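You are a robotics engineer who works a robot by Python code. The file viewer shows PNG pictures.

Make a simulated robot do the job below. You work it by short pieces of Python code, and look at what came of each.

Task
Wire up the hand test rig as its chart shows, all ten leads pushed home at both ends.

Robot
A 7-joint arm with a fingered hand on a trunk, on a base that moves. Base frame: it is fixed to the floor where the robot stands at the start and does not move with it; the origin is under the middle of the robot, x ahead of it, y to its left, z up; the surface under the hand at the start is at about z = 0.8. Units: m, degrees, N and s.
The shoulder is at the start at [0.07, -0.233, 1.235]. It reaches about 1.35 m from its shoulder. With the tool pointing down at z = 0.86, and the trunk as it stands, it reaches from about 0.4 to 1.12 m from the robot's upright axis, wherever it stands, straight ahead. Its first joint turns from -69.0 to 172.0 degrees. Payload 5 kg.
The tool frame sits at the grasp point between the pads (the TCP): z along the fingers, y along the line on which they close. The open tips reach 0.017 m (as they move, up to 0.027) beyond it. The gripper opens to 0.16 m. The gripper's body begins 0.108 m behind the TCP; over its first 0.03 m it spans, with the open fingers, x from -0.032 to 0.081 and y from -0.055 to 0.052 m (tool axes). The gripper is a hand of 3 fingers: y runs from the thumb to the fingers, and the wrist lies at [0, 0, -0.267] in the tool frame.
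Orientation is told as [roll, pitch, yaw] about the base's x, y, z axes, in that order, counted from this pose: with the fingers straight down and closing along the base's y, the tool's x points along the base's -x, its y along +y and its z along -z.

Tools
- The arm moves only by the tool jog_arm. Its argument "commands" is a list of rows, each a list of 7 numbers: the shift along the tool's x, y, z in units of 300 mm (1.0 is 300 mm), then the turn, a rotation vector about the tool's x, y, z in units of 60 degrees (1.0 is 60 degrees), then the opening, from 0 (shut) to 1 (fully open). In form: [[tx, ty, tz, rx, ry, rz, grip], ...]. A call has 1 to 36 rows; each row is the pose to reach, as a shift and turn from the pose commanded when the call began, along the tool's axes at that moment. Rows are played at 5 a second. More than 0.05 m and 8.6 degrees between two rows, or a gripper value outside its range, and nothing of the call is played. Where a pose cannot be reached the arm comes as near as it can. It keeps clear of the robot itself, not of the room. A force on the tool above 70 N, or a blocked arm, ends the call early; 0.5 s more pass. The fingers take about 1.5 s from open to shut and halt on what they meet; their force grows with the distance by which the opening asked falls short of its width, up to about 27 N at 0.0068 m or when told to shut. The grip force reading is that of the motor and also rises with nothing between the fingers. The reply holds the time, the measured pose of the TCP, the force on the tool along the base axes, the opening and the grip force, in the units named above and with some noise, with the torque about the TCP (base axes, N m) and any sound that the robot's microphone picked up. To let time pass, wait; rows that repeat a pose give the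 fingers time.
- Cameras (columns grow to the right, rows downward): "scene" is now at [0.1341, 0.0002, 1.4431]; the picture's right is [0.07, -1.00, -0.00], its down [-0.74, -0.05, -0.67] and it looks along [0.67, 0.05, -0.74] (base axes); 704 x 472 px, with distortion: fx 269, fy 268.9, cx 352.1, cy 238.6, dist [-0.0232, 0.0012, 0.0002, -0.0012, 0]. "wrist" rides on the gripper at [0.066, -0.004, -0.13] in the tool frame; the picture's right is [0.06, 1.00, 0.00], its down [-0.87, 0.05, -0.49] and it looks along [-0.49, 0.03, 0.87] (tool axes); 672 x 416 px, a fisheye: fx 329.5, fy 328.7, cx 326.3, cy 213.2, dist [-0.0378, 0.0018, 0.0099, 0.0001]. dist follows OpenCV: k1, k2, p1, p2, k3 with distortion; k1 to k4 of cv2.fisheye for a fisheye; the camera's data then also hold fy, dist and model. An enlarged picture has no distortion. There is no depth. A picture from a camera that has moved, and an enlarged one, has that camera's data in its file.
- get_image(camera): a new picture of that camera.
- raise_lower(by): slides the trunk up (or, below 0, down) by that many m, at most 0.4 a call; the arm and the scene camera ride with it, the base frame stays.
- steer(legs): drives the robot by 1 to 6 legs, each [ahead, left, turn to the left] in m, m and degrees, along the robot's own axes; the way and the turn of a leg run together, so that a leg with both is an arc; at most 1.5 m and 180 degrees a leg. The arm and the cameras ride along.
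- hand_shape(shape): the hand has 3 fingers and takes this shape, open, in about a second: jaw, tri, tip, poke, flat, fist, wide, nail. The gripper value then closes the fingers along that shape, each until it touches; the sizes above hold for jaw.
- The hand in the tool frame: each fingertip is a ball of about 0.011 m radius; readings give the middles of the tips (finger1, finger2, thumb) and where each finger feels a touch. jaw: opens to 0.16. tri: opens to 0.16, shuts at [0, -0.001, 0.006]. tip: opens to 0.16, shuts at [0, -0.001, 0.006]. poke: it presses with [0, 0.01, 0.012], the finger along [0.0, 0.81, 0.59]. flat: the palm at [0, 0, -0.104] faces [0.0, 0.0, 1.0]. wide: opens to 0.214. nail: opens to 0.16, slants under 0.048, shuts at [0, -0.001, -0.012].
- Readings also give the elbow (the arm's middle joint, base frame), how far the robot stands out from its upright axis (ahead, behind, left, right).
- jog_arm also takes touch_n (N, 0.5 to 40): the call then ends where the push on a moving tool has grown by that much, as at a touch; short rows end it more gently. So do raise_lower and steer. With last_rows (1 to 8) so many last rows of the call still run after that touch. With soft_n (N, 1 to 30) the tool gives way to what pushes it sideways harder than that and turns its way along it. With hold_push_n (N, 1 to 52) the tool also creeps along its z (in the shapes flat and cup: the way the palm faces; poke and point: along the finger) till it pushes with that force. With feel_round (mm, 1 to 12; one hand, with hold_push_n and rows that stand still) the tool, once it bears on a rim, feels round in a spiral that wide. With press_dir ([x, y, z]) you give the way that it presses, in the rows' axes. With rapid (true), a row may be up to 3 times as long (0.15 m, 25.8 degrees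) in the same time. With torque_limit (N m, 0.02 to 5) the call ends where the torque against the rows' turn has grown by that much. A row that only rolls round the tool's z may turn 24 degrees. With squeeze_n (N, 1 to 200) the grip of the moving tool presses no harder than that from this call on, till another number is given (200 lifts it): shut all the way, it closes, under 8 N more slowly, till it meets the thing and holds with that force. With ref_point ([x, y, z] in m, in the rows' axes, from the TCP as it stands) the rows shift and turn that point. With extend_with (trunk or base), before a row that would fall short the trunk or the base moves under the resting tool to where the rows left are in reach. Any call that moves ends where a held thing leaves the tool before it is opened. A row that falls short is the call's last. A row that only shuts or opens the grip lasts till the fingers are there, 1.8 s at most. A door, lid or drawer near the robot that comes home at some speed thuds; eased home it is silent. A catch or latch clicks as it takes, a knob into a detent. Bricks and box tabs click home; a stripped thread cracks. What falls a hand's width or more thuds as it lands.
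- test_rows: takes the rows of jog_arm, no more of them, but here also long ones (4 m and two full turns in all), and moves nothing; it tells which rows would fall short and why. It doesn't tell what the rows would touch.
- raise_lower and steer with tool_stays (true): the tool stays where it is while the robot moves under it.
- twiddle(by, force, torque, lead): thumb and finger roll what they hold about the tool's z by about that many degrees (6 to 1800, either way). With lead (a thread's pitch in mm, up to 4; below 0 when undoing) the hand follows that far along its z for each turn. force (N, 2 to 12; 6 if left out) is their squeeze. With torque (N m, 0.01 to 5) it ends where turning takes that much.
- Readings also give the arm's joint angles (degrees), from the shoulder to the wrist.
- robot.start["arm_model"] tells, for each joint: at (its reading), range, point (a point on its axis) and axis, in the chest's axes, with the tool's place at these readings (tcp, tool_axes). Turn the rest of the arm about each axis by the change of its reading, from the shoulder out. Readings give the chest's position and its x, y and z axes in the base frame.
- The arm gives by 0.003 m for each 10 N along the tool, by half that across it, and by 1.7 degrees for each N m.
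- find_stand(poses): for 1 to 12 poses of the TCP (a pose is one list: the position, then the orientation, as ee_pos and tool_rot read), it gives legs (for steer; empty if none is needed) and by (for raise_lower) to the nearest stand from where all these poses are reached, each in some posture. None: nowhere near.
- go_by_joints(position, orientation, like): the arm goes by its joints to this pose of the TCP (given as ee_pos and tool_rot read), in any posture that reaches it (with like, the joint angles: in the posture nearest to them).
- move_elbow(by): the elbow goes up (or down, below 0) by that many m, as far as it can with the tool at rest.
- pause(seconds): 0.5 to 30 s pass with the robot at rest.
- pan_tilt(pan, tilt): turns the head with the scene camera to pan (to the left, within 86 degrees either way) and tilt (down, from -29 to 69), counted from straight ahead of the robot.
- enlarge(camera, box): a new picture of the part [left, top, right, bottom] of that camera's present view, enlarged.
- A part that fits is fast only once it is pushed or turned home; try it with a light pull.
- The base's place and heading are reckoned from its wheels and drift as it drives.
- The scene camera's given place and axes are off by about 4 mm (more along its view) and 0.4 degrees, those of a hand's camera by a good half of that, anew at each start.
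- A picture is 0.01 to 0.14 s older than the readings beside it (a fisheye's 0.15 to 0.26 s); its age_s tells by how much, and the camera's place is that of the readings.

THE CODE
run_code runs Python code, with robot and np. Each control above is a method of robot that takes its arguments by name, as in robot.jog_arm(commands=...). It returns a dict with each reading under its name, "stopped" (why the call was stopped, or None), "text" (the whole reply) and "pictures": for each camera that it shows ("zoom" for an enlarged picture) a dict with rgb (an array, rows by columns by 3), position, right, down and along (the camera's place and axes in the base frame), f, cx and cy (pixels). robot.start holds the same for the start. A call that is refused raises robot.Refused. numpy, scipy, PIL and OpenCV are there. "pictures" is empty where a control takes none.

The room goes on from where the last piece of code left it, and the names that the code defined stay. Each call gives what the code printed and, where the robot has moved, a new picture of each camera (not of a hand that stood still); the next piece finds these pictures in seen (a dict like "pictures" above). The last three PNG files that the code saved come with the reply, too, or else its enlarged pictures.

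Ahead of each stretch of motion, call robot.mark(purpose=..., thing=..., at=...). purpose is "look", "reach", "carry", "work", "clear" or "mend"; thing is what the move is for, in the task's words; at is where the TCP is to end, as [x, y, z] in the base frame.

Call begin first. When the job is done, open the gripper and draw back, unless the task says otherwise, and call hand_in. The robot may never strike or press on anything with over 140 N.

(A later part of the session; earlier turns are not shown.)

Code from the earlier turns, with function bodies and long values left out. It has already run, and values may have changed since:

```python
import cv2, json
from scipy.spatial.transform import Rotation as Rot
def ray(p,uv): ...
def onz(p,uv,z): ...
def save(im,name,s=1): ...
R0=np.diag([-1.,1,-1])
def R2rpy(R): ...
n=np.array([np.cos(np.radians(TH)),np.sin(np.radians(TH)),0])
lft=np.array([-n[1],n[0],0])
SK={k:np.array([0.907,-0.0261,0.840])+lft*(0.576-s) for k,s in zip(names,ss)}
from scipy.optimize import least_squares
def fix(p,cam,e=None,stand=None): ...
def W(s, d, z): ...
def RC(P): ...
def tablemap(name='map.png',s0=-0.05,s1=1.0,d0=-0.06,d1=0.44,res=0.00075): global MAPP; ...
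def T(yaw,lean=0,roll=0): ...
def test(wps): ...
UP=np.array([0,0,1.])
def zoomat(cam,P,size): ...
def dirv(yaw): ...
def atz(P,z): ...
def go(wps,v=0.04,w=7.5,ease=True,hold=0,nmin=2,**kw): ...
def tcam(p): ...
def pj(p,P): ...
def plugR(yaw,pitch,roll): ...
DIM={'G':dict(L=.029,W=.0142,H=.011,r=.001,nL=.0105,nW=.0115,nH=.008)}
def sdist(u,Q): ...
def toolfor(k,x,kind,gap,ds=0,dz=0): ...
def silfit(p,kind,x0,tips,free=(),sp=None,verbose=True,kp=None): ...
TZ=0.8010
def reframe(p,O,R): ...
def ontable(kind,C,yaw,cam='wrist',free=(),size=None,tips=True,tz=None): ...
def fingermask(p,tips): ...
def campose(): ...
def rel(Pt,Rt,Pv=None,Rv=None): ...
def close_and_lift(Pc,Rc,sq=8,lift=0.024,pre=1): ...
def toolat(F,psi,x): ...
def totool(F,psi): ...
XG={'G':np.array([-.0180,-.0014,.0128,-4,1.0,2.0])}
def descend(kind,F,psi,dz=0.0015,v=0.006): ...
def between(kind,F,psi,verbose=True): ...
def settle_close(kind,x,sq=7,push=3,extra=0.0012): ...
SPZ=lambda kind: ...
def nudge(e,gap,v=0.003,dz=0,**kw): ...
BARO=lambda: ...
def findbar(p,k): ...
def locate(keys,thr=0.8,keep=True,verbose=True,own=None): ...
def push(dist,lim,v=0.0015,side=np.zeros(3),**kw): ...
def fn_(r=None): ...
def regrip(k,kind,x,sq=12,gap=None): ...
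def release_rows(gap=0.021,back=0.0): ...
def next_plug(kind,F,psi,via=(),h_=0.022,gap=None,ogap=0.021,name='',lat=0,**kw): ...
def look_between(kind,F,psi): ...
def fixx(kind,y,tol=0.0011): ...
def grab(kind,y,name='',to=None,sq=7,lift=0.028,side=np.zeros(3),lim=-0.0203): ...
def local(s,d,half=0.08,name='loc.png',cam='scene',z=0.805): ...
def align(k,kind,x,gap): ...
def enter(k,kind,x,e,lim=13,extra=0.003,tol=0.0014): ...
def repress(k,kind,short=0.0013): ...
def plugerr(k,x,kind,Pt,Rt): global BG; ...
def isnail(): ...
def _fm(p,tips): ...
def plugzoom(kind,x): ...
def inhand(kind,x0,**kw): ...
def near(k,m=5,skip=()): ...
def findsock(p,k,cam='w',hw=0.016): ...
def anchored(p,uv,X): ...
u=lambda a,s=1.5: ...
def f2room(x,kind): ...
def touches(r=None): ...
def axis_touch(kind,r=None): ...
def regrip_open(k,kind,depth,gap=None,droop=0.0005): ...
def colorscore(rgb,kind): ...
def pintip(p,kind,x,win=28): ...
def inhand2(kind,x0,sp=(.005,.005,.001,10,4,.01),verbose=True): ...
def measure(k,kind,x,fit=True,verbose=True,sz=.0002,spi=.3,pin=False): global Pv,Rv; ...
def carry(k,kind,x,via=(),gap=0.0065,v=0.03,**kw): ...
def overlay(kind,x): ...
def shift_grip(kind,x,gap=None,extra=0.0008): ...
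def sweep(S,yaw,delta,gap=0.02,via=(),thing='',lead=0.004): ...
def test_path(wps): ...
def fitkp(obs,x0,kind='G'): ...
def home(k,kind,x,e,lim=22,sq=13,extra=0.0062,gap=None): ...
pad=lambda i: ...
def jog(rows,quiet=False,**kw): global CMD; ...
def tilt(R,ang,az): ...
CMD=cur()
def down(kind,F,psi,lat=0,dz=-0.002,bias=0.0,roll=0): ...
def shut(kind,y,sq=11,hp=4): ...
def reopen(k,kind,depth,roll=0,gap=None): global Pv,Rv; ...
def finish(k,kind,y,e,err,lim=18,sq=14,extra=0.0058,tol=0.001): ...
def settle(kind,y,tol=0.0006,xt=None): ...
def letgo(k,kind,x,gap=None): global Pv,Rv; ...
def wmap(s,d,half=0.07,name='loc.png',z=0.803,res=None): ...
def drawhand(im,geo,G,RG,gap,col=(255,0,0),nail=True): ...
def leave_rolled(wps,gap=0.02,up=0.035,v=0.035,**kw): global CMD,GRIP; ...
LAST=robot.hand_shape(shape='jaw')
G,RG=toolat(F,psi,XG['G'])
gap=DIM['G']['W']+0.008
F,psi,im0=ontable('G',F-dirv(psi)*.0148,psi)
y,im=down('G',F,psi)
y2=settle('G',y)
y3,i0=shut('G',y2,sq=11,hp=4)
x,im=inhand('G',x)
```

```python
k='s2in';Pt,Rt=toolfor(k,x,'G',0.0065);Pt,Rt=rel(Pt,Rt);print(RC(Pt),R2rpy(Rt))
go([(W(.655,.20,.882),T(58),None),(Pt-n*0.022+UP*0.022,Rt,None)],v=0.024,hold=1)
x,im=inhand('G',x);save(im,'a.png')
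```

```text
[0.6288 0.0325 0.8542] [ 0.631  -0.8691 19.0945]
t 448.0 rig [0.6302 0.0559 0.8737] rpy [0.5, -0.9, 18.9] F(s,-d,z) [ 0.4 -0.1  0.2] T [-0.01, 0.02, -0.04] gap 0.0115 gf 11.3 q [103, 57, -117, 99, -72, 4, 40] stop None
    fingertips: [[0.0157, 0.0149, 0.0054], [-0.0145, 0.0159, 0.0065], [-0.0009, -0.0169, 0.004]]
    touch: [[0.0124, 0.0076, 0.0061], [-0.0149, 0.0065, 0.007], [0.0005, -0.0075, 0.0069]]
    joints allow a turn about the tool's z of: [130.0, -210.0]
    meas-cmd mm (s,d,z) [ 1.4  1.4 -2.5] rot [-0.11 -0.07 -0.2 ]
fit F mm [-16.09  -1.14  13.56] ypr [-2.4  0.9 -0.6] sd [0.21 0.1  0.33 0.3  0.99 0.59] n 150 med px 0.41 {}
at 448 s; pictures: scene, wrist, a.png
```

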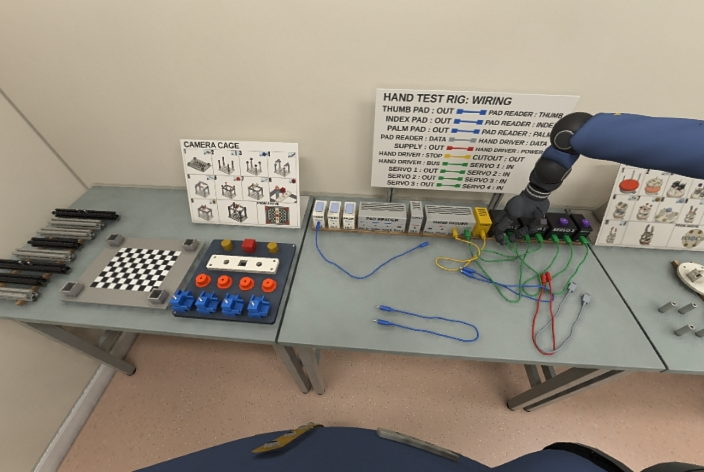

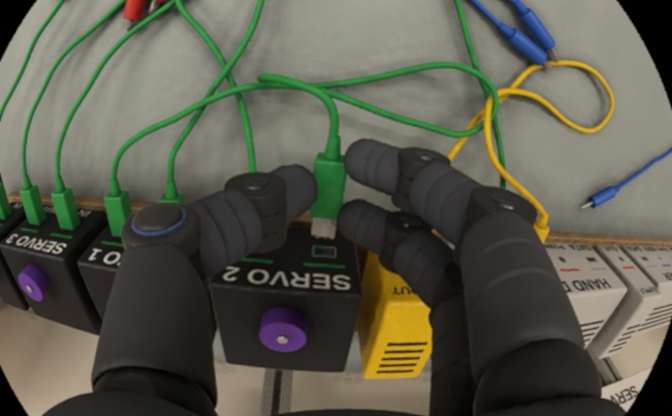

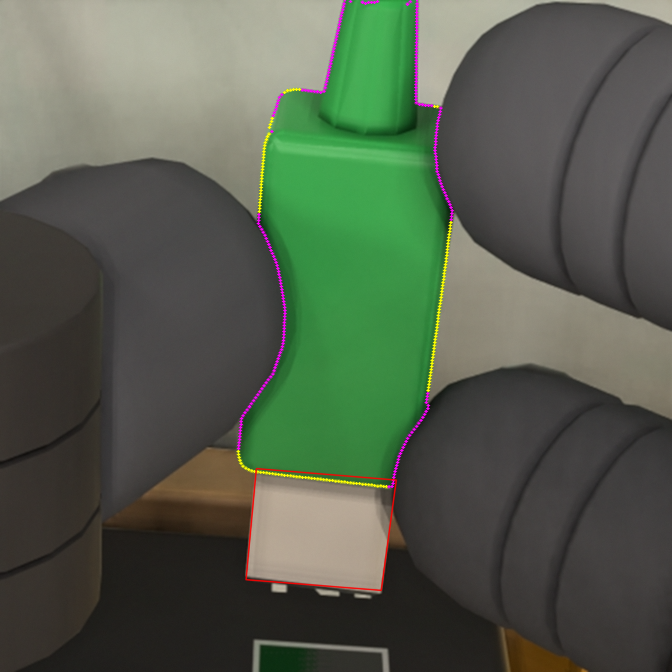

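```python
Pt,Rt=toolfor(k,x,'G',0.0065);Pt,Rt=rel(Pt,Rt)
go([(Pt-n*0.006+UP*0.003,Rt,None),(Pt,Rt,None,0.005)],v=0.012,hold=1)
x,e,im=measure(k,'G',x);save(im,'a.png')
```

```text
t 449.3 rig [0.6256 0.0365 0.8502] rpy [0.7, -1.0, 19.9] F(s,-d,z) [ 0.5 -0.9  0.5] T [-0.01, 0.0, -0.01] gap 0.0115 gf 10.8 q [100, 54, -118, 95, -69, 4, 38] stop None
    fingertips: [[0.0157, 0.0149, 0.0054], [-0.0145, 0.0159, 0.0065], [-0.0009, -0.0169, 0.004]]
    touch: [[0.0135, 0.0067, 0.0055], [-0.0146, 0.0058, 0.0071], [-0.0001, -0.0085, 0.0066]]
    joints allow a turn about the tool's z of: [140.0, -210.0]
    meas-cmd mm (s,d,z) [-1.3  4.  -3.6] rot [-0.11 -0.05 -0.08]
  seen s2in bar:s2in bar:s1out power bar:s3in ddata bar:ddata | shift [ 1.5 -1.3 -1. ] res 2.2
fit F mm [-16.07  -1.22  13.54] ypr [-2.7  0.9 -0.8] sd [0.11 0.14 0.18 0.4  0.3  0.53] n 127 med px 0.60 {}
nose tip off socket (s,gap,z) mm [ 0.11  6.54 -1.44] plug ypr [-0.1 -0.1 -0.1] | body gap if level with socket 18.49
at 449 s; pictures: scene, wrist, a.png
```

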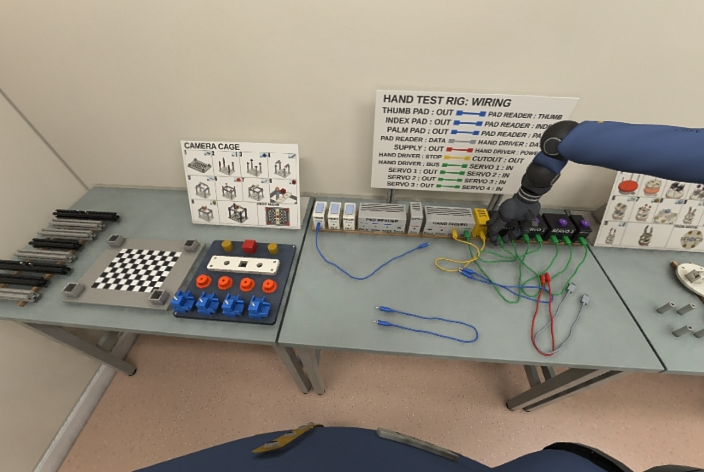

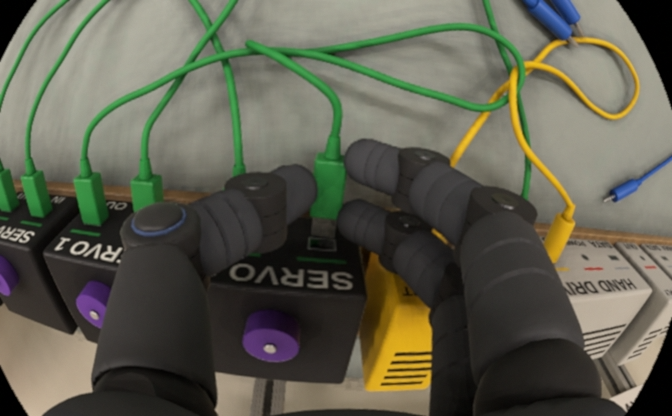

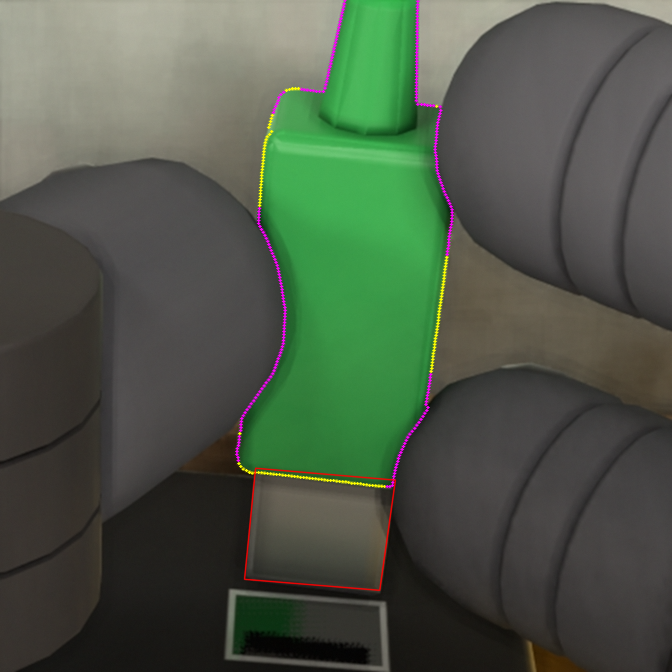

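```python
x,e,im=enter(k,'G',x,e,lim=14,extra=0.0045,tol=0.0016);save(im,'a.png')
```

```text
room 2.9
t 451.7 rig [0.6267 0.0245 0.8517] rpy [0.6, -0.7, 20.2] F(s,-d,z) [ 0.8 -5.2  1.6] T [0.0, -0.02, 0.06] gap 0.0114 gf 11.0 q [100, 54, -117, 93, -70, 5, 37] stop stopped in row 8: the force on the tool changed by as much as was asked; the commanded pose now lies on the row's line, as far along as the tool got
    fingertips: [[0.0157, 0.0158, 0.006], [-0.0145, 0.0159, 0.0065], [-0.0002, -0.0158, 0.0041]]
    touch: [[0.0162, 0.0075, 0.0061], [-0.0159, 0.0081, 0.0061], [0.0004, -0.0076, 0.0076]]
    joints allow a turn about the tool's z of: [140.0, -210.0]
    stopped in row 8: the force on the tool changed by as much as was asked; the commanded pose now lies on the row's line, as far along as the tool got
    meas-cmd mm (s,d,z) [-0.2 -0.2 -3.2] rot [-0.31  0.19  0.22]
  seen bar:s2in bar:s1out bar:stop power bar:s3in | shift [ 1.5  0.  -0.2] res 0.8
fit F mm [-13.37  -0.45  13.5 ] ypr [-3.2  0.9 -0.8] sd [0.1  0.12 0.18 0.41 0.3  0.57] n 135 med px 0.44 {}
nose tip off socket (s,gap,z) mm [ 0.35 -0.47  0.36] plug ypr [-0.2  0.3 -0.1] | body gap if level with socket 10.40
at 452 s; pictures: scene, wrist, a.png
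```

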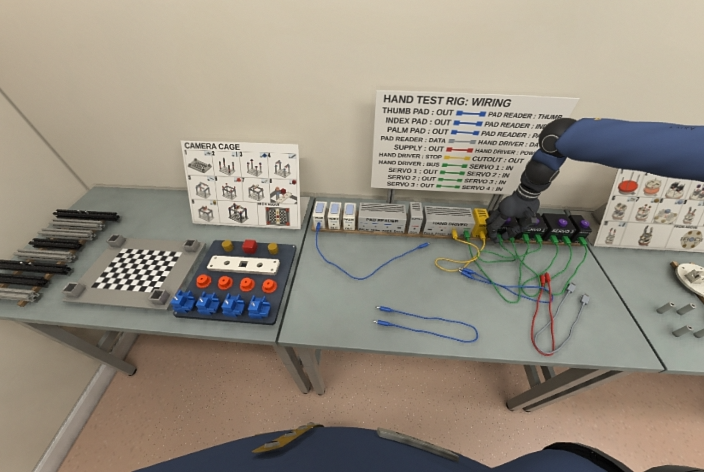

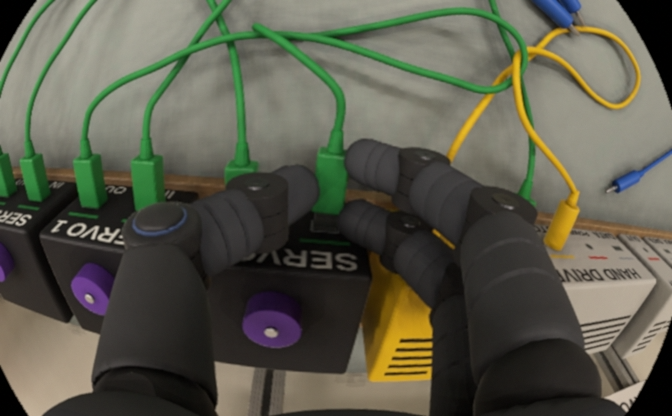

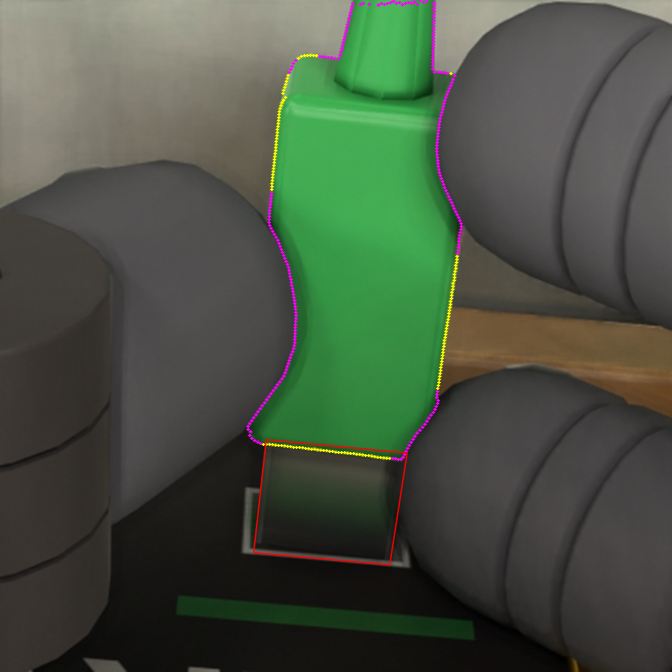

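```python
p=zoomat('wrist',SK[k]-n*0.002,0.032);a=p['rgb'].astype(float);a=np.clip((a/255)**0.6*255*1.1,0,255).astype(np.uint8)
p2=zoomat('scene',SK[k]-n*0.01,0.09)
save(np.hstack([cv2.resize(a,(672,672)),cv2.resize(p2['rgb'],(672,672))]),'a.png')
print(LAST['ft_force'],LAST['ft_torque'] if 'ft_torque' in LAST else None)
```

```text
[-4.7, -2.3, 1.6] None
at 452 s; pictures: a.png
```

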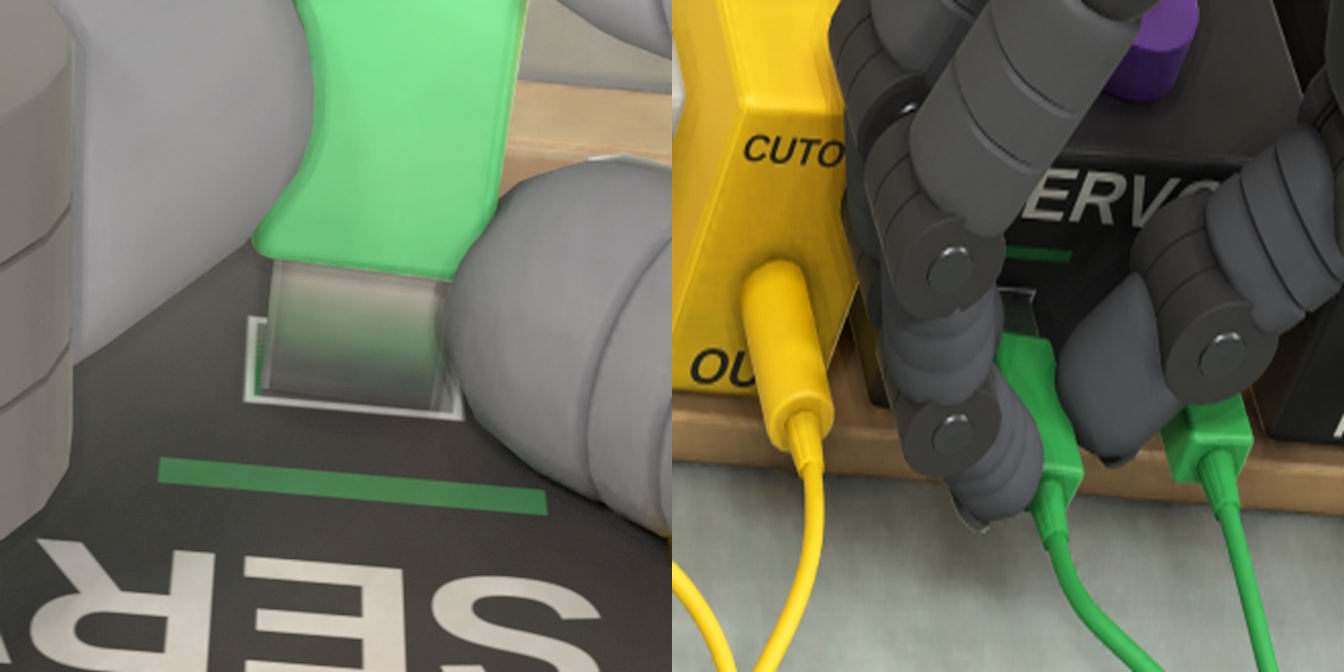

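```python
robot.mark(purpose='mend',thing='green plug into SERVO 2 IN',at=list(CMD[0]+n*0.004))
P,R=CMD;tip=P+R@(x[:3]+plugR(*x[3:6])[:,0]*DIM['G']['nL'])
Q=(Rot.from_rotvec(UP*np.radians(8))*Rot.from_rotvec(-lft*np.radians(2.5))).as_matrix()
print('nose dir z after',(Q@n)[2])
P1=tip+Q@(P-tip)-n*0.0003;R1=Q@R
go([(P1,R1,None,0.0015),(P1+n*0.0065,R1,None,0.0015)],ease=False,w=3,touch_n=9)
x,e,im=measure(k,'G',x);save(im,'a.png')
```

```text
nose dir z after 0.04361938736533601
t 454.1 rig [0.6309 0.0215 0.851 ] rpy [0.7, -3.3, 27.9] F(s,-d,z) [-0.4 -6.   2. ] T [-0.03, 0.02, 0.04] gap 0.0105 gf 10.9 q [100, 55, -117, 95, -67, 3, 29] stop stopped in row 8: the force on the tool changed by as much as was asked; the commanded pose now lies on the row's line, as far along as the tool got
    fingertips: [[0.0151, 0.0146, 0.0059], [-0.0151, 0.0141, 0.0064], [-0.0004, -0.0152, 0.0033]]
    touch: [[0.0151, 0.0092, 0.0085], [-0.0177, 0.009, 0.0067], [-0.0004, -0.0072, 0.0083]]
    joints allow a turn about the tool's z of: [150.0, -200.0]
    stopped in row 8: the force on the tool changed by as much as was asked; the commanded pose now lies on the row's line, as far along as the tool got
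    meas-cmd mm (s,d,z) [ 1.2  0.6 -3. ] rot [-0.1   0.16 -0.08]
  seen bar:s2in bar:s1in bar:s1out power ddata bar:ddata | shift [ 1.7  0.2 -0.6] res 0.8
fit F mm [-8.89  0.71 13.6 ] ypr [-2.2  0.9 -0.3] sd [0.11 0.08 0.19 0.34 0.3  0.57] n 127 med px 0.29 {}
nose tip off socket (s,gap,z) mm [-0.12  1.1  -0.11] plug ypr [ 8.5 -2.4  0.5] | body gap if level with socket 12.40
at 454 s; pictures: scene, wrist, a.png
```

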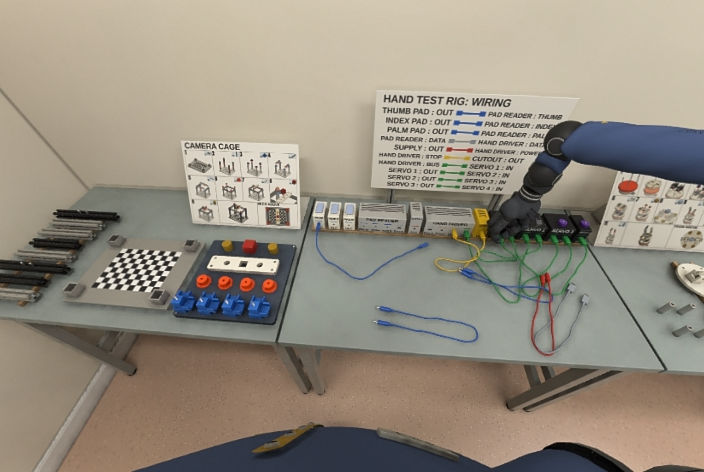

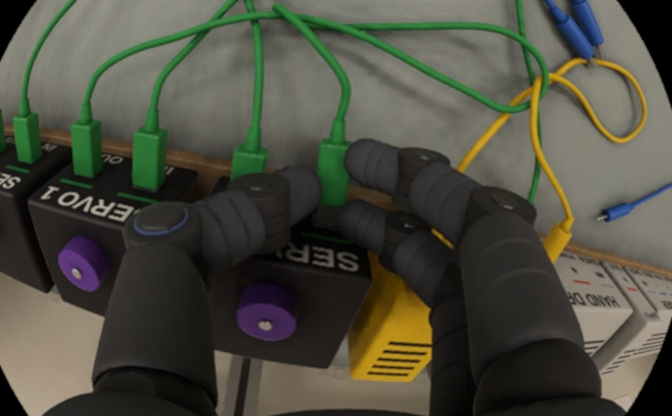

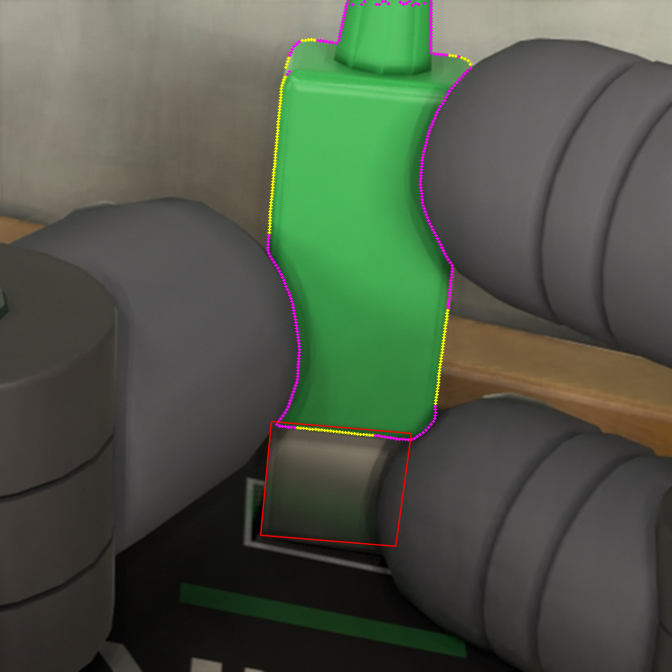

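```python
S=W(.440,.250,.85);robot.mark(purpose='mend',thing='green plug: set down to grip anew',at=list(atz(S,.82)))
P,R=CMD
go([(P-n*0.012+UP*0.002,R,None,0.006),(P-n*0.04+UP*0.025,T(32),None,0.015),(W(.57,.17,.885),T(80),None),(W(.49,.235,.872),T(122),None),(S,T(146),None)],v=0.028,hold=1)
x,im=inhand('G',x);save(im,'a.png');tablemap()
```

```text
t 455.2 rig [0.6325 0.0292 0.851 ] rpy [0.7, -3.3, 27.6] F(s,-d,z) [-1.  -0.8 -0.1] T [-0.03, 0.04, -0.05] gap 0.0025 gf 11.2 q [100, 56, -117, 96, -68, 2, 29] stop stopped in row 4: the held thing left the tool; the commanded pose is now the measured one
    fingertips: [[0.0153, 0.0073, 0.0038], [-0.0154, 0.0055, 0.0041], [-0.0002, -0.007, 0.0019]]
    joints allow a turn about the tool's z of: [140.0, -200.0]
    stopped in row 4: the held thing left the tool; the commanded pose is now the measured one
    meas-cmd mm (s,d,z) [0. 0. 0.] rot [0. 0. 0.]
Traceback (most recent call last):
  File "code206", line 5, in <module>
    x,im=inhand('G',x);save(im,'a.png');tablemap()
         ~~~~~~^^^^^^^
  File "code79", line 17, in inhand
    return silfit(tcam(plugzoom(kind,np.array(x0,float))),kind,x0,LAST['fingertips'],**kw)
  File "code43", line 4, in silfit
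    D=dict(DIM[kind]);x0=np.array(x0,float);Q,ok=outline(p,kind,pj(p,x0[:3]+plugR(*x0[3:6])@[-D['L']/2,0,D['H']/3]),tips)
                                                 ~~~~~~~^^^^^^^^^^^^^^^^^^^^^^^^^^^^^^^^^^^^^^^^^^^^^^^^^^^^^^^^^^^^^^^^^
  File "code40", line 31, in outline
    u=np.round(seed).astype(int);win=lab[max(0,u[1]-30):u[1]+30,max(0,u[0]-30):u[0]+30];l=np.bincount(win[win>0]).argmax();m=ndi.binary_fill_holes(lab==l)
                                                                                          ~~~~~~~~~~~~~~~~~~~~~~~~~~~~~~^^
ValueError: attempt to get argmax of an empty sequence
at 455 s; pictures: scene, wrist, 1823_zoom.png
```

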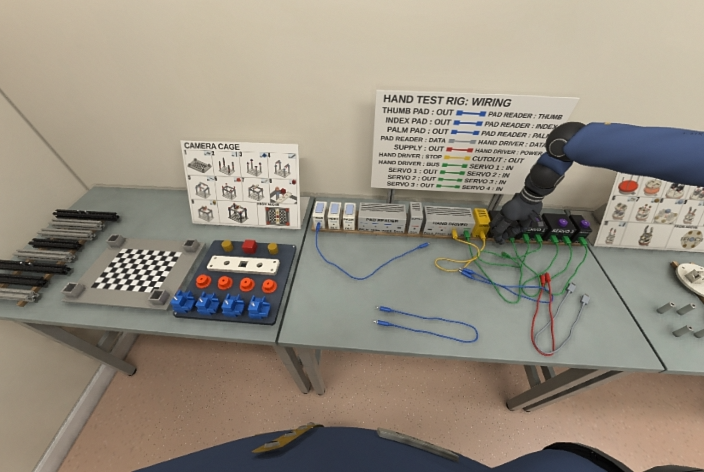

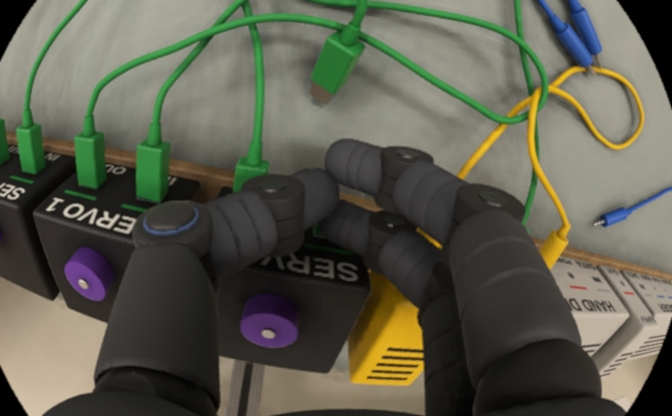

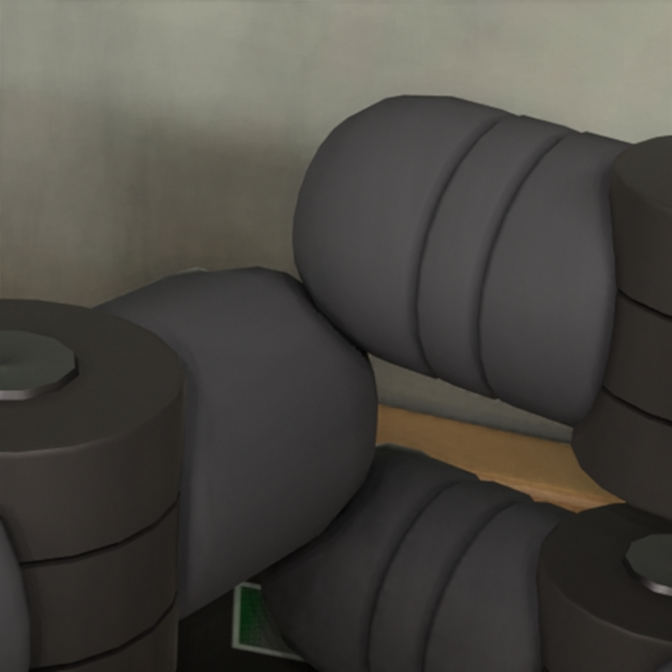

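```python
p=robot.enlarge(camera='wrist',box=[270,0,410,140])['pictures']['zoom']
p2=zoomat('scene',W(.64,.10,.81),0.13)
save(np.hstack([cv2.resize(p['rgb'],(672,672)),cv2.resize(p2['rgb'],(672,672))]),'a.png')
local(.64,.11,half=0.1)
```

```text
at 455 s; pictures: a.png, loc.png
```

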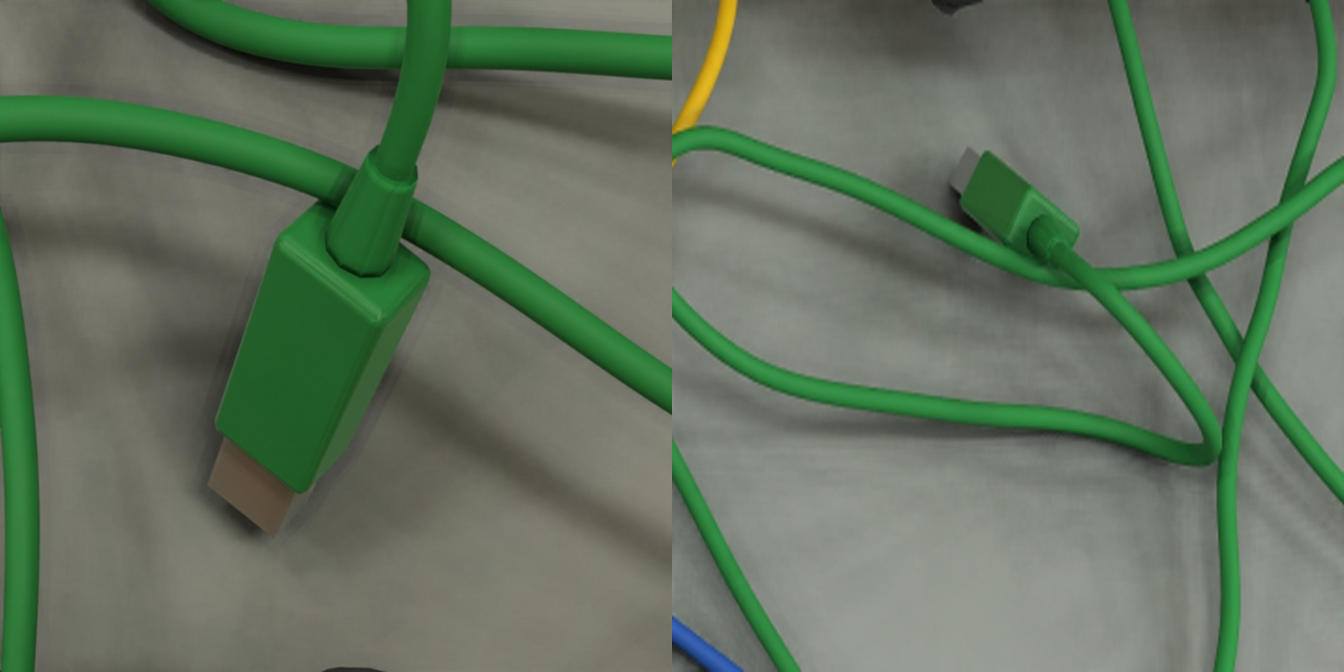

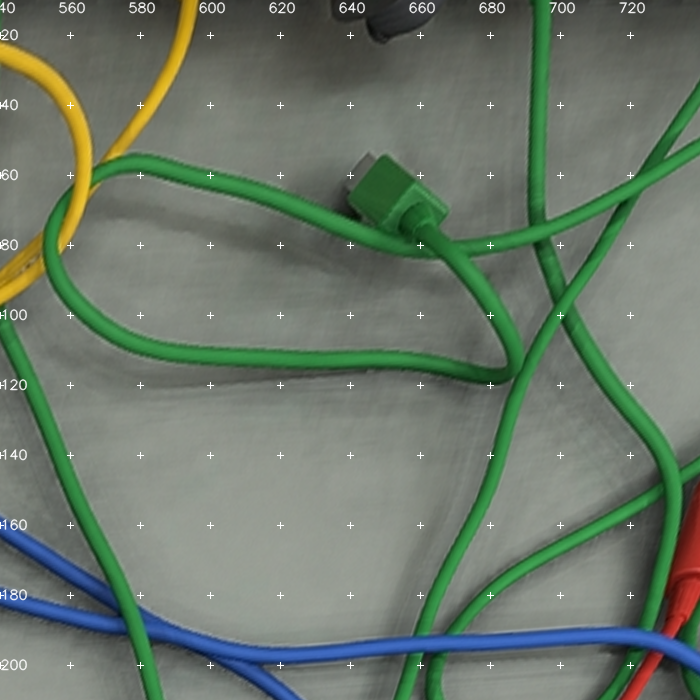

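```python
pw=fix(p,'w');ps=fix(p2,'s');print(pw['rgb'].shape,ps['rgb'].shape)
D=DIM['G'];L_,W_,H_=D['L']-.0004,D['W']/2-.0003,D['H']/2-.0003
sw=np.array([pw['rgb'].shape[1]/672,pw['rgb'].shape[0]/672]);ss=np.array([ps['rgb'].shape[1]/672,ps['rgb'].shape[0]/672])
kw_=[((-L_,-W_,H_),(275,238)),((-L_,W_,H_),(380,320)),((0,W_,H_),(300,492)),((0,-W_,H_),(215,425)),((-L_,W_,-H_),(430,268)),((D['nL'],-D['nW']/2,D['nH']/2),(208,485)),((D['nL'],D['nW']/2,D['nH']/2),(275,535))]
ks_=[((-L_,W_,H_),(1030-672,188)),((-L_,-W_,H_),(1078-672,228)),((-L_,W_,-H_),(1003-672,240)),((0,W_,H_),(987-672,152)),((0,W_,-H_),(960-672,200))]
RIG=np.array([n,lft,UP]).T
def poseR(a): return RIG@Rot.from_euler('ZYX',a,degrees=True).as_matrix()
def res(v):
    R=poseR(v[3:]);return np.concatenate([pj(pw,v[:3]+R@np.array(X))-np.array(u)*sw for X,u in kw_]+[(pj(ps,v[:3]+R@np.array(X))-np.array(u)*ss-v[6:8] if False else pj(ps,v[:3]+R@np.array(X))-np.array(u)*ss)*.7 for X,u in ks_])
s_=least_squares(res,np.r_[W(.64,.07,.812),0,35,35],x_scale=[1e-3]*3+[1]*3);v=s_.x;print(RC(v[:3]),v[3:],s_.fun.round(0))
Rp=poseR(v[3:]);print('lowest',min((v[:3]+Rp@np.array([D['nL'],a*D['nW']/2,b*D['nH']/2]))[2] for a in(-1,1) for b in(-1,1)),'centre',RC(v[:3]-Rp[:,0]*.0148),'tail',RC(v[:3]-Rp[:,0]*.042))
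```

```text
(672, 672, 3) (474, 704, 3)
[0.6444 0.0687 0.8106] [-5.9488 38.5886 21.9555] [-1. -3.  0. -1.  0.  3. -2.  1. -1. -1. -1. -3. -0. -0. -2. -2. -0. -2. -1. -2. -6. -2. -3. -0.]
lowest 0.7991249788714744 centre [0.6432 0.0803 0.8199] tail [0.641  0.1014 0.8368]
at 455 s; pictures: none, as the robot has not moved
```

```python
p0=robot.start['pictures']['scene'] if 'pictures' in robot.start else None
pn=robot.get_image(camera='scene')['pictures']['scene']
print(p0['position'],pn['position'],p0['along'],pn['along'])
save(np.vstack([p0['rgb'],pn['rgb']]),'a.png',1.5)
```

```text
[0.1341 0.0002 1.4431] [0.1464 0.15   1.5185] [ 0.6673  0.053  -0.7429] [ 0.6183  0.2539 -0.7438]
at 455 s; pictures: a.png
```

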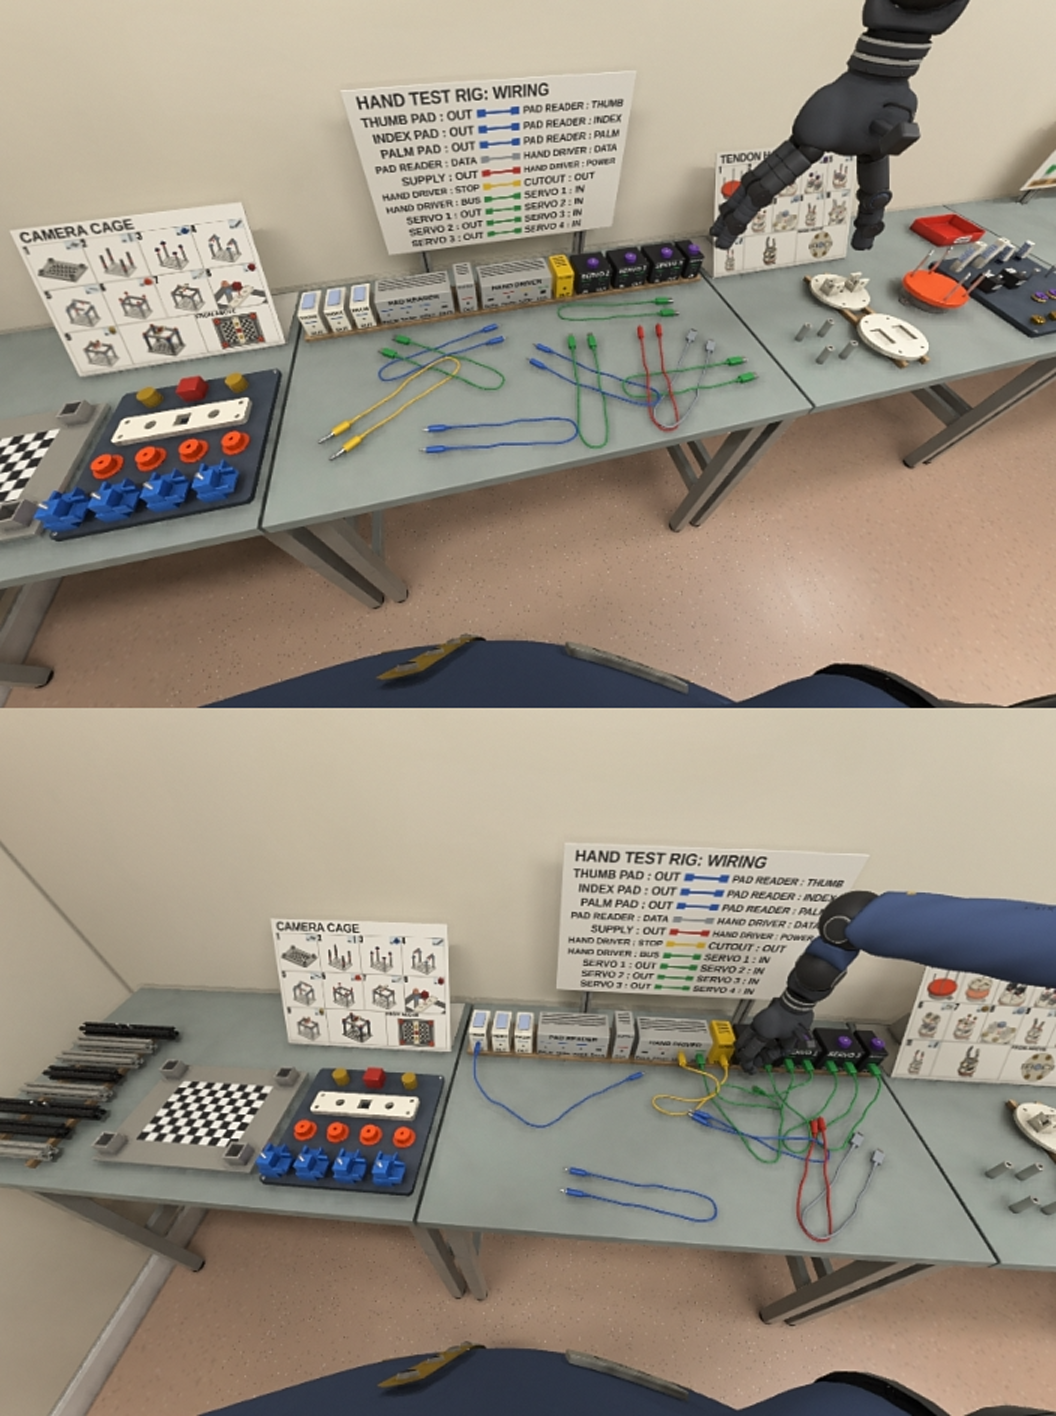

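```python
q0=fix(p0,'s');q1=fix(pn,'s')
def tri2(qa,ua,qb,ub):
    A=np.zeros((3,3));b=np.zeros(3)
    for q,u in ((qa,ua),(qb,ub)):
        d=ray(q,np.array(u,float));d=d/np.linalg.norm(d);M=np.eye(3)-np.outer(d,d);A+=M;b+=M@q['position']
    return np.linalg.solve(A,b)
for nm,a,b in (('TL',(342,91),(565,843)),('TR',(636,71),(868,854)),('BL',(389,254),(557,989)),('boxTL',(298,291),(471,1009))):
    print(nm,RC(tri2(q0,np.array(a)/1.5,q1,(np.array(b)-[0,708])/1.5)))
print(RC(onz(q1,np.array([470,1004-708])/1.5,TZ)))
```

```text
TL [ 0.1804 -0.1481  1.2407]
TR [ 0.7439 -0.1523  1.2404]
BL [ 0.1814 -0.1273  0.914 ]
boxTL [-0.0242 -0.0703  0.8862]
[-0.0585 -0.1898  0.801 ]
at 455 s; pictures: none, as the robot has not moved
```

```python
Fp=v[:3]+UP*0.001;Rp=poseR(v[3:])
xg=np.array([-.0168,-.001,.0108,-2.5,14,1.5])
RG=Rp@plugR(*xg[3:6]).T;G=Fp-RG@xg[:3];print(RC(G),R2rpy(RG))
for t in ([.015,.025,.006],[-.015,.025,.006],[0,-.025,.005],[0,-.04,-.013],[-.029,.06,-.051],[0,0,-.267]): print(RC(G+RG@np.array(t)))
Pc,Rc=rel(G,RG);pre=Pc-Rc[:,2]*0.027
robot.mark(purpose='mend',thing='dropped green plug',at=list(G))
print(test([(pre,Rc),(Pc,Rc)]),RC(pre))
go([(CMD[0]+UP*0.014-n*0.014,CMD[1],0.012,0.008),(pre,Rc,0.028)],v=0.012,w=6,hold=1)
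Pv,Rv=campose();x0=np.r_[Rv.T@(Fp-Pv),Rot.from_matrix(R0.T@Rv.T@Rp).as_euler('ZYX',degrees=True)];print(x0)
y,im=inhand('G',x0,sp=[.005,.005,.002,10,8,10]);save(im,'a.png')
```

```text
[0.6453 0.0799 0.8282] [18.6987 24.5634  8.6059]
[0.6181 0.0885 0.8366]
[0.6222 0.0616 0.8241]
[0.6663 0.0885 0.8166]
[0.6868 0.0865 0.8278]
[0.6135 0.0199 0.8776]
[ 0.7458 -0.0111  1.0582]
every row is in reach
fingertips at the last pose, as now bent (base frame): [[0.836, -0.116, 0.834], [0.863, -0.113, 0.821], [0.851, -0.128, 0.825]] [0.6545 0.0728 0.8516]
t 458.3 rig [0.6536 0.0738 0.852 ] rpy [18.7, 24.7, 8.5] F(s,-d,z) [-0.8 -0.4  0.3] T [0.02, 0.01, -0.02] gap 0.0272 gf 0.0 q [99, 51, -125, 75, -76, 41, 33] stop None
    fingertips: [[0.0155, 0.0242, 0.006], [-0.0143, 0.0243, 0.0055], [0.0002, -0.0263, 0.0052]]
    joints allow a turn about the tool's z of: [140.0, -210.0]
    meas-cmd mm (s,d,z) [-0.9  1.   0.4] rot [0.01 0.02 0.03]
[-0.0192 -0.0014  0.0387 -2.3936 13.9806  1.548 ]
fit F mm [-15.9   -1.68  36.96] ypr [-2.6 10.   1.6] sd [0.18 0.08 0.45 0.15 1.5  0.66] n 269 med px 0.48 {}
at 458 s; pictures: scene, wrist, a.png
```

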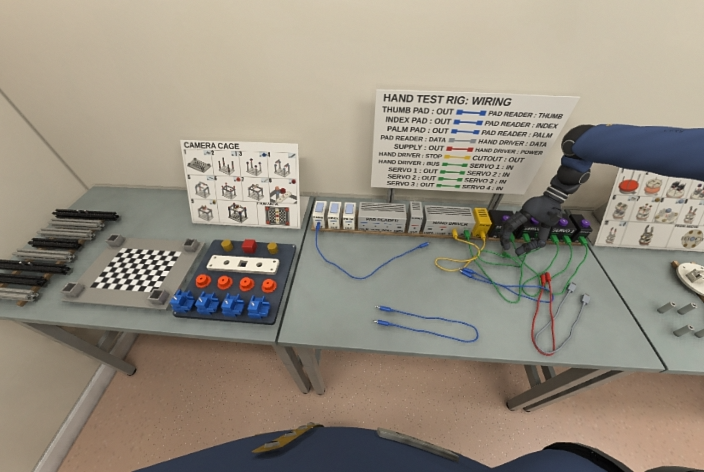

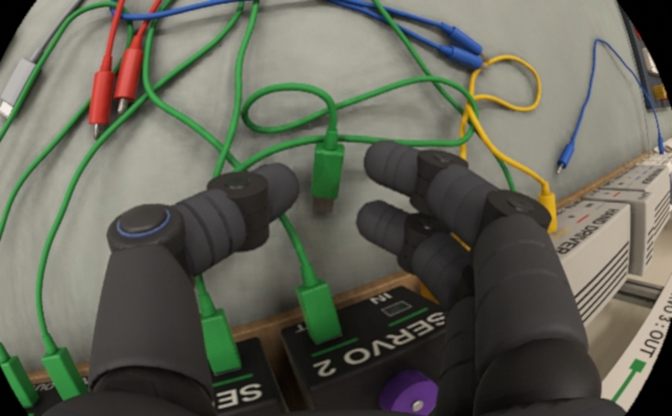

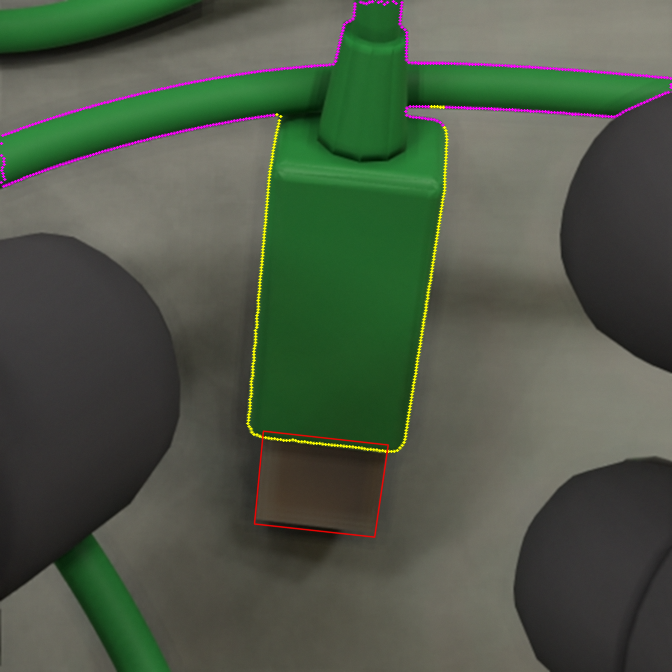

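```python
def move_to_inhand(y,xt,P=None,R=None):
    """commanded pose that brings the plug, now at y in the tool, to xt"""
    P,R=CMD;Rt=R@plugR(*y[3:6])@plugR(*xt[3:6]).T
    return P+R@y[:3]-Rt@xt[:3],Rt
xt=np.array([-.017,-.001,.0135,-2.5,7,1.0])
Pc,Rc=move_to_inhand(y,xt)
go([(Pc-Rc[:,2]*0.008,Rc,0.025,0.005),(Pc,Rc,0.024,0.003)],ease=False,touch_n=3,hold=1)
y,im=inhand('G',xt,sp=[.005,.005,.003,10,8,10]);save(im,'a.png')
```

```text
t 459.9 rig [0.6466 0.0816 0.8326] rpy [19.6, 27.3, 9.5] F(s,-d,z) [0.3 0.  0.4] T [-0.04, 0.0, 0.01] gap 0.0249 gf 0.0 q [97, 49, -125, 73, -76, 44, 32] stop None
    fingertips: [[0.0145, 0.0231, 0.0062], [-0.0147, 0.0227, 0.0062], [0.0002, -0.025, 0.005]]
    joints allow a turn about the tool's z of: [140.0, -210.0]
    meas-cmd mm (s,d,z) [-0.   0.5  0.5] rot [-0.09 -0.29  0.21]
fit F mm [-8.1   2.77  2.41] ypr [ 2.   4.8 -1.3] sd [0.54 0.07 0.46 0.34 3.45 0.85] n 136 med px 0.76 {}
at 460 s; pictures: scene, wrist, a.png
```

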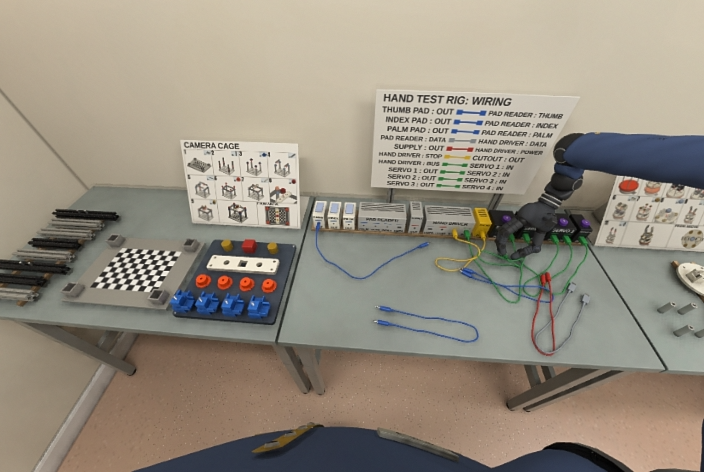

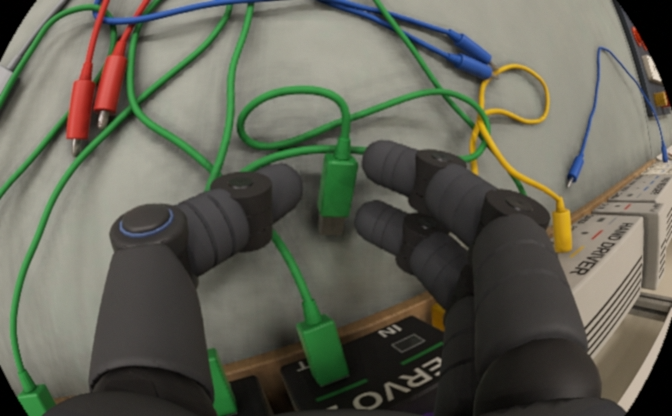

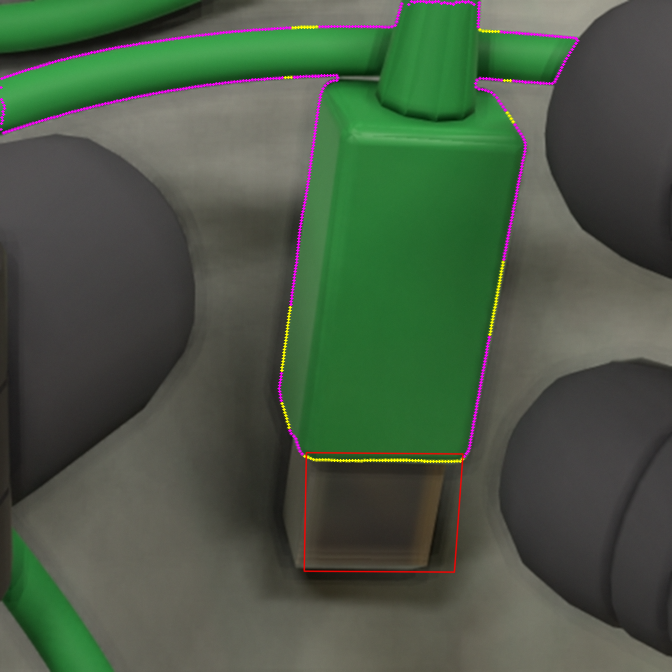

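```python
pz=tcam(plugzoom('G',xt))
def kpfit(pz,kps,x0):
    def r_(v): R=plugR(*v[3:6]);return np.concatenate([pj(pz,v[:3]+R@np.array(X))-np.array(u) for X,u in kps])
    s=least_squares(r_,x0,x_scale=[1e-3]*3+[1]*3);print(s.x,s.fun.round());return s.x
y0=kpfit(pz,[((-L_,-W_,H_),(345,138)),((-L_,W_,H_),(525,143)),((0,W_,H_),(468,458)),((0,-W_,H_),(305,458)),((-L_,-W_,-H_),(322,85)),((0,-W_,-H_),(280,390)),((D['nL'],-D['nW']/2,D['nH']/2),(298,567)),((D['nL'],D['nW']/2,D['nH']/2),(428,567))],xt)
y,im=silfit(pz,'G',y0,LAST['fingertips'],sp=[.003,.003,.002,5,4,5]);save(im,'a.png')
Pv,Rv=campose();Rw=Rv@plugR(*y[3:6]);print('world F',RC(Pv+Rv@y[:3]),Rot.from_matrix(RIG.T@Rw).as_euler('ZYX',degrees=True),'nose low',min((Pv+Rv@y[:3]+Rw@np.array([D['nL'],a*D['nW']/2,-D['nH']/2]))[2] for a in(-1,1)))
```

```text
[ -0.0182   0.0029   0.0195  -3.6202   2.4692 -11.0538] [ 2. -2. -0.  0. -3.  5. -2.  5. -0. -3.  2.  7.  1. -5.  1. -6.]
fit F mm [-18.15   2.77  19.27] ypr [ -4.1   1.1 -11.1] sd [0.25 0.03 0.36 0.13 0.95 0.62] n 308 med px 0.34 {}
world F [0.64   0.0703 0.8086] [-11.9922  29.6984   6.5978] nose low 0.7991148328360054
at 460 s; pictures: a.png
```

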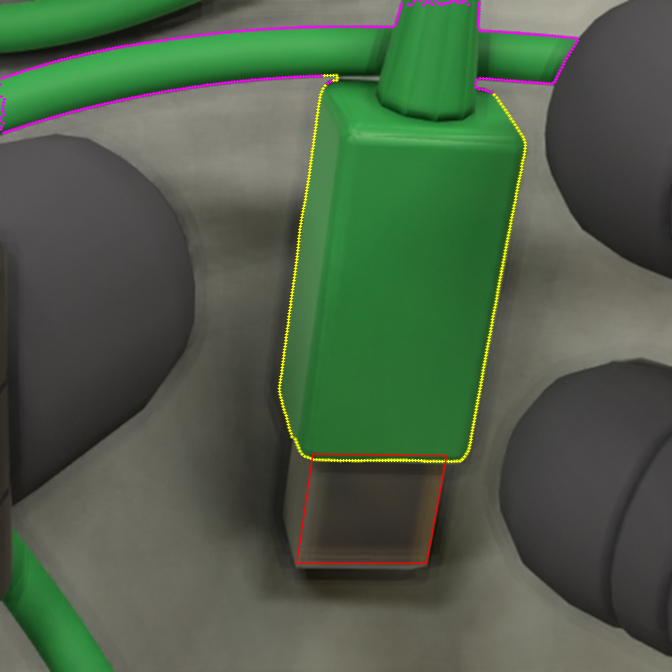

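```python
p2=zoomat('scene',W(.64,.09,.815),0.12);save(p2,'a.png',1.6)
for t in LAST['fingertips']: print(RC(Pv+Rv@np.array(t)))
```

```text
[0.6225 0.0883 0.8406]
[0.6265 0.0628 0.8271]
[0.6686 0.0889 0.8207]
at 460 s; pictures: a.png
```

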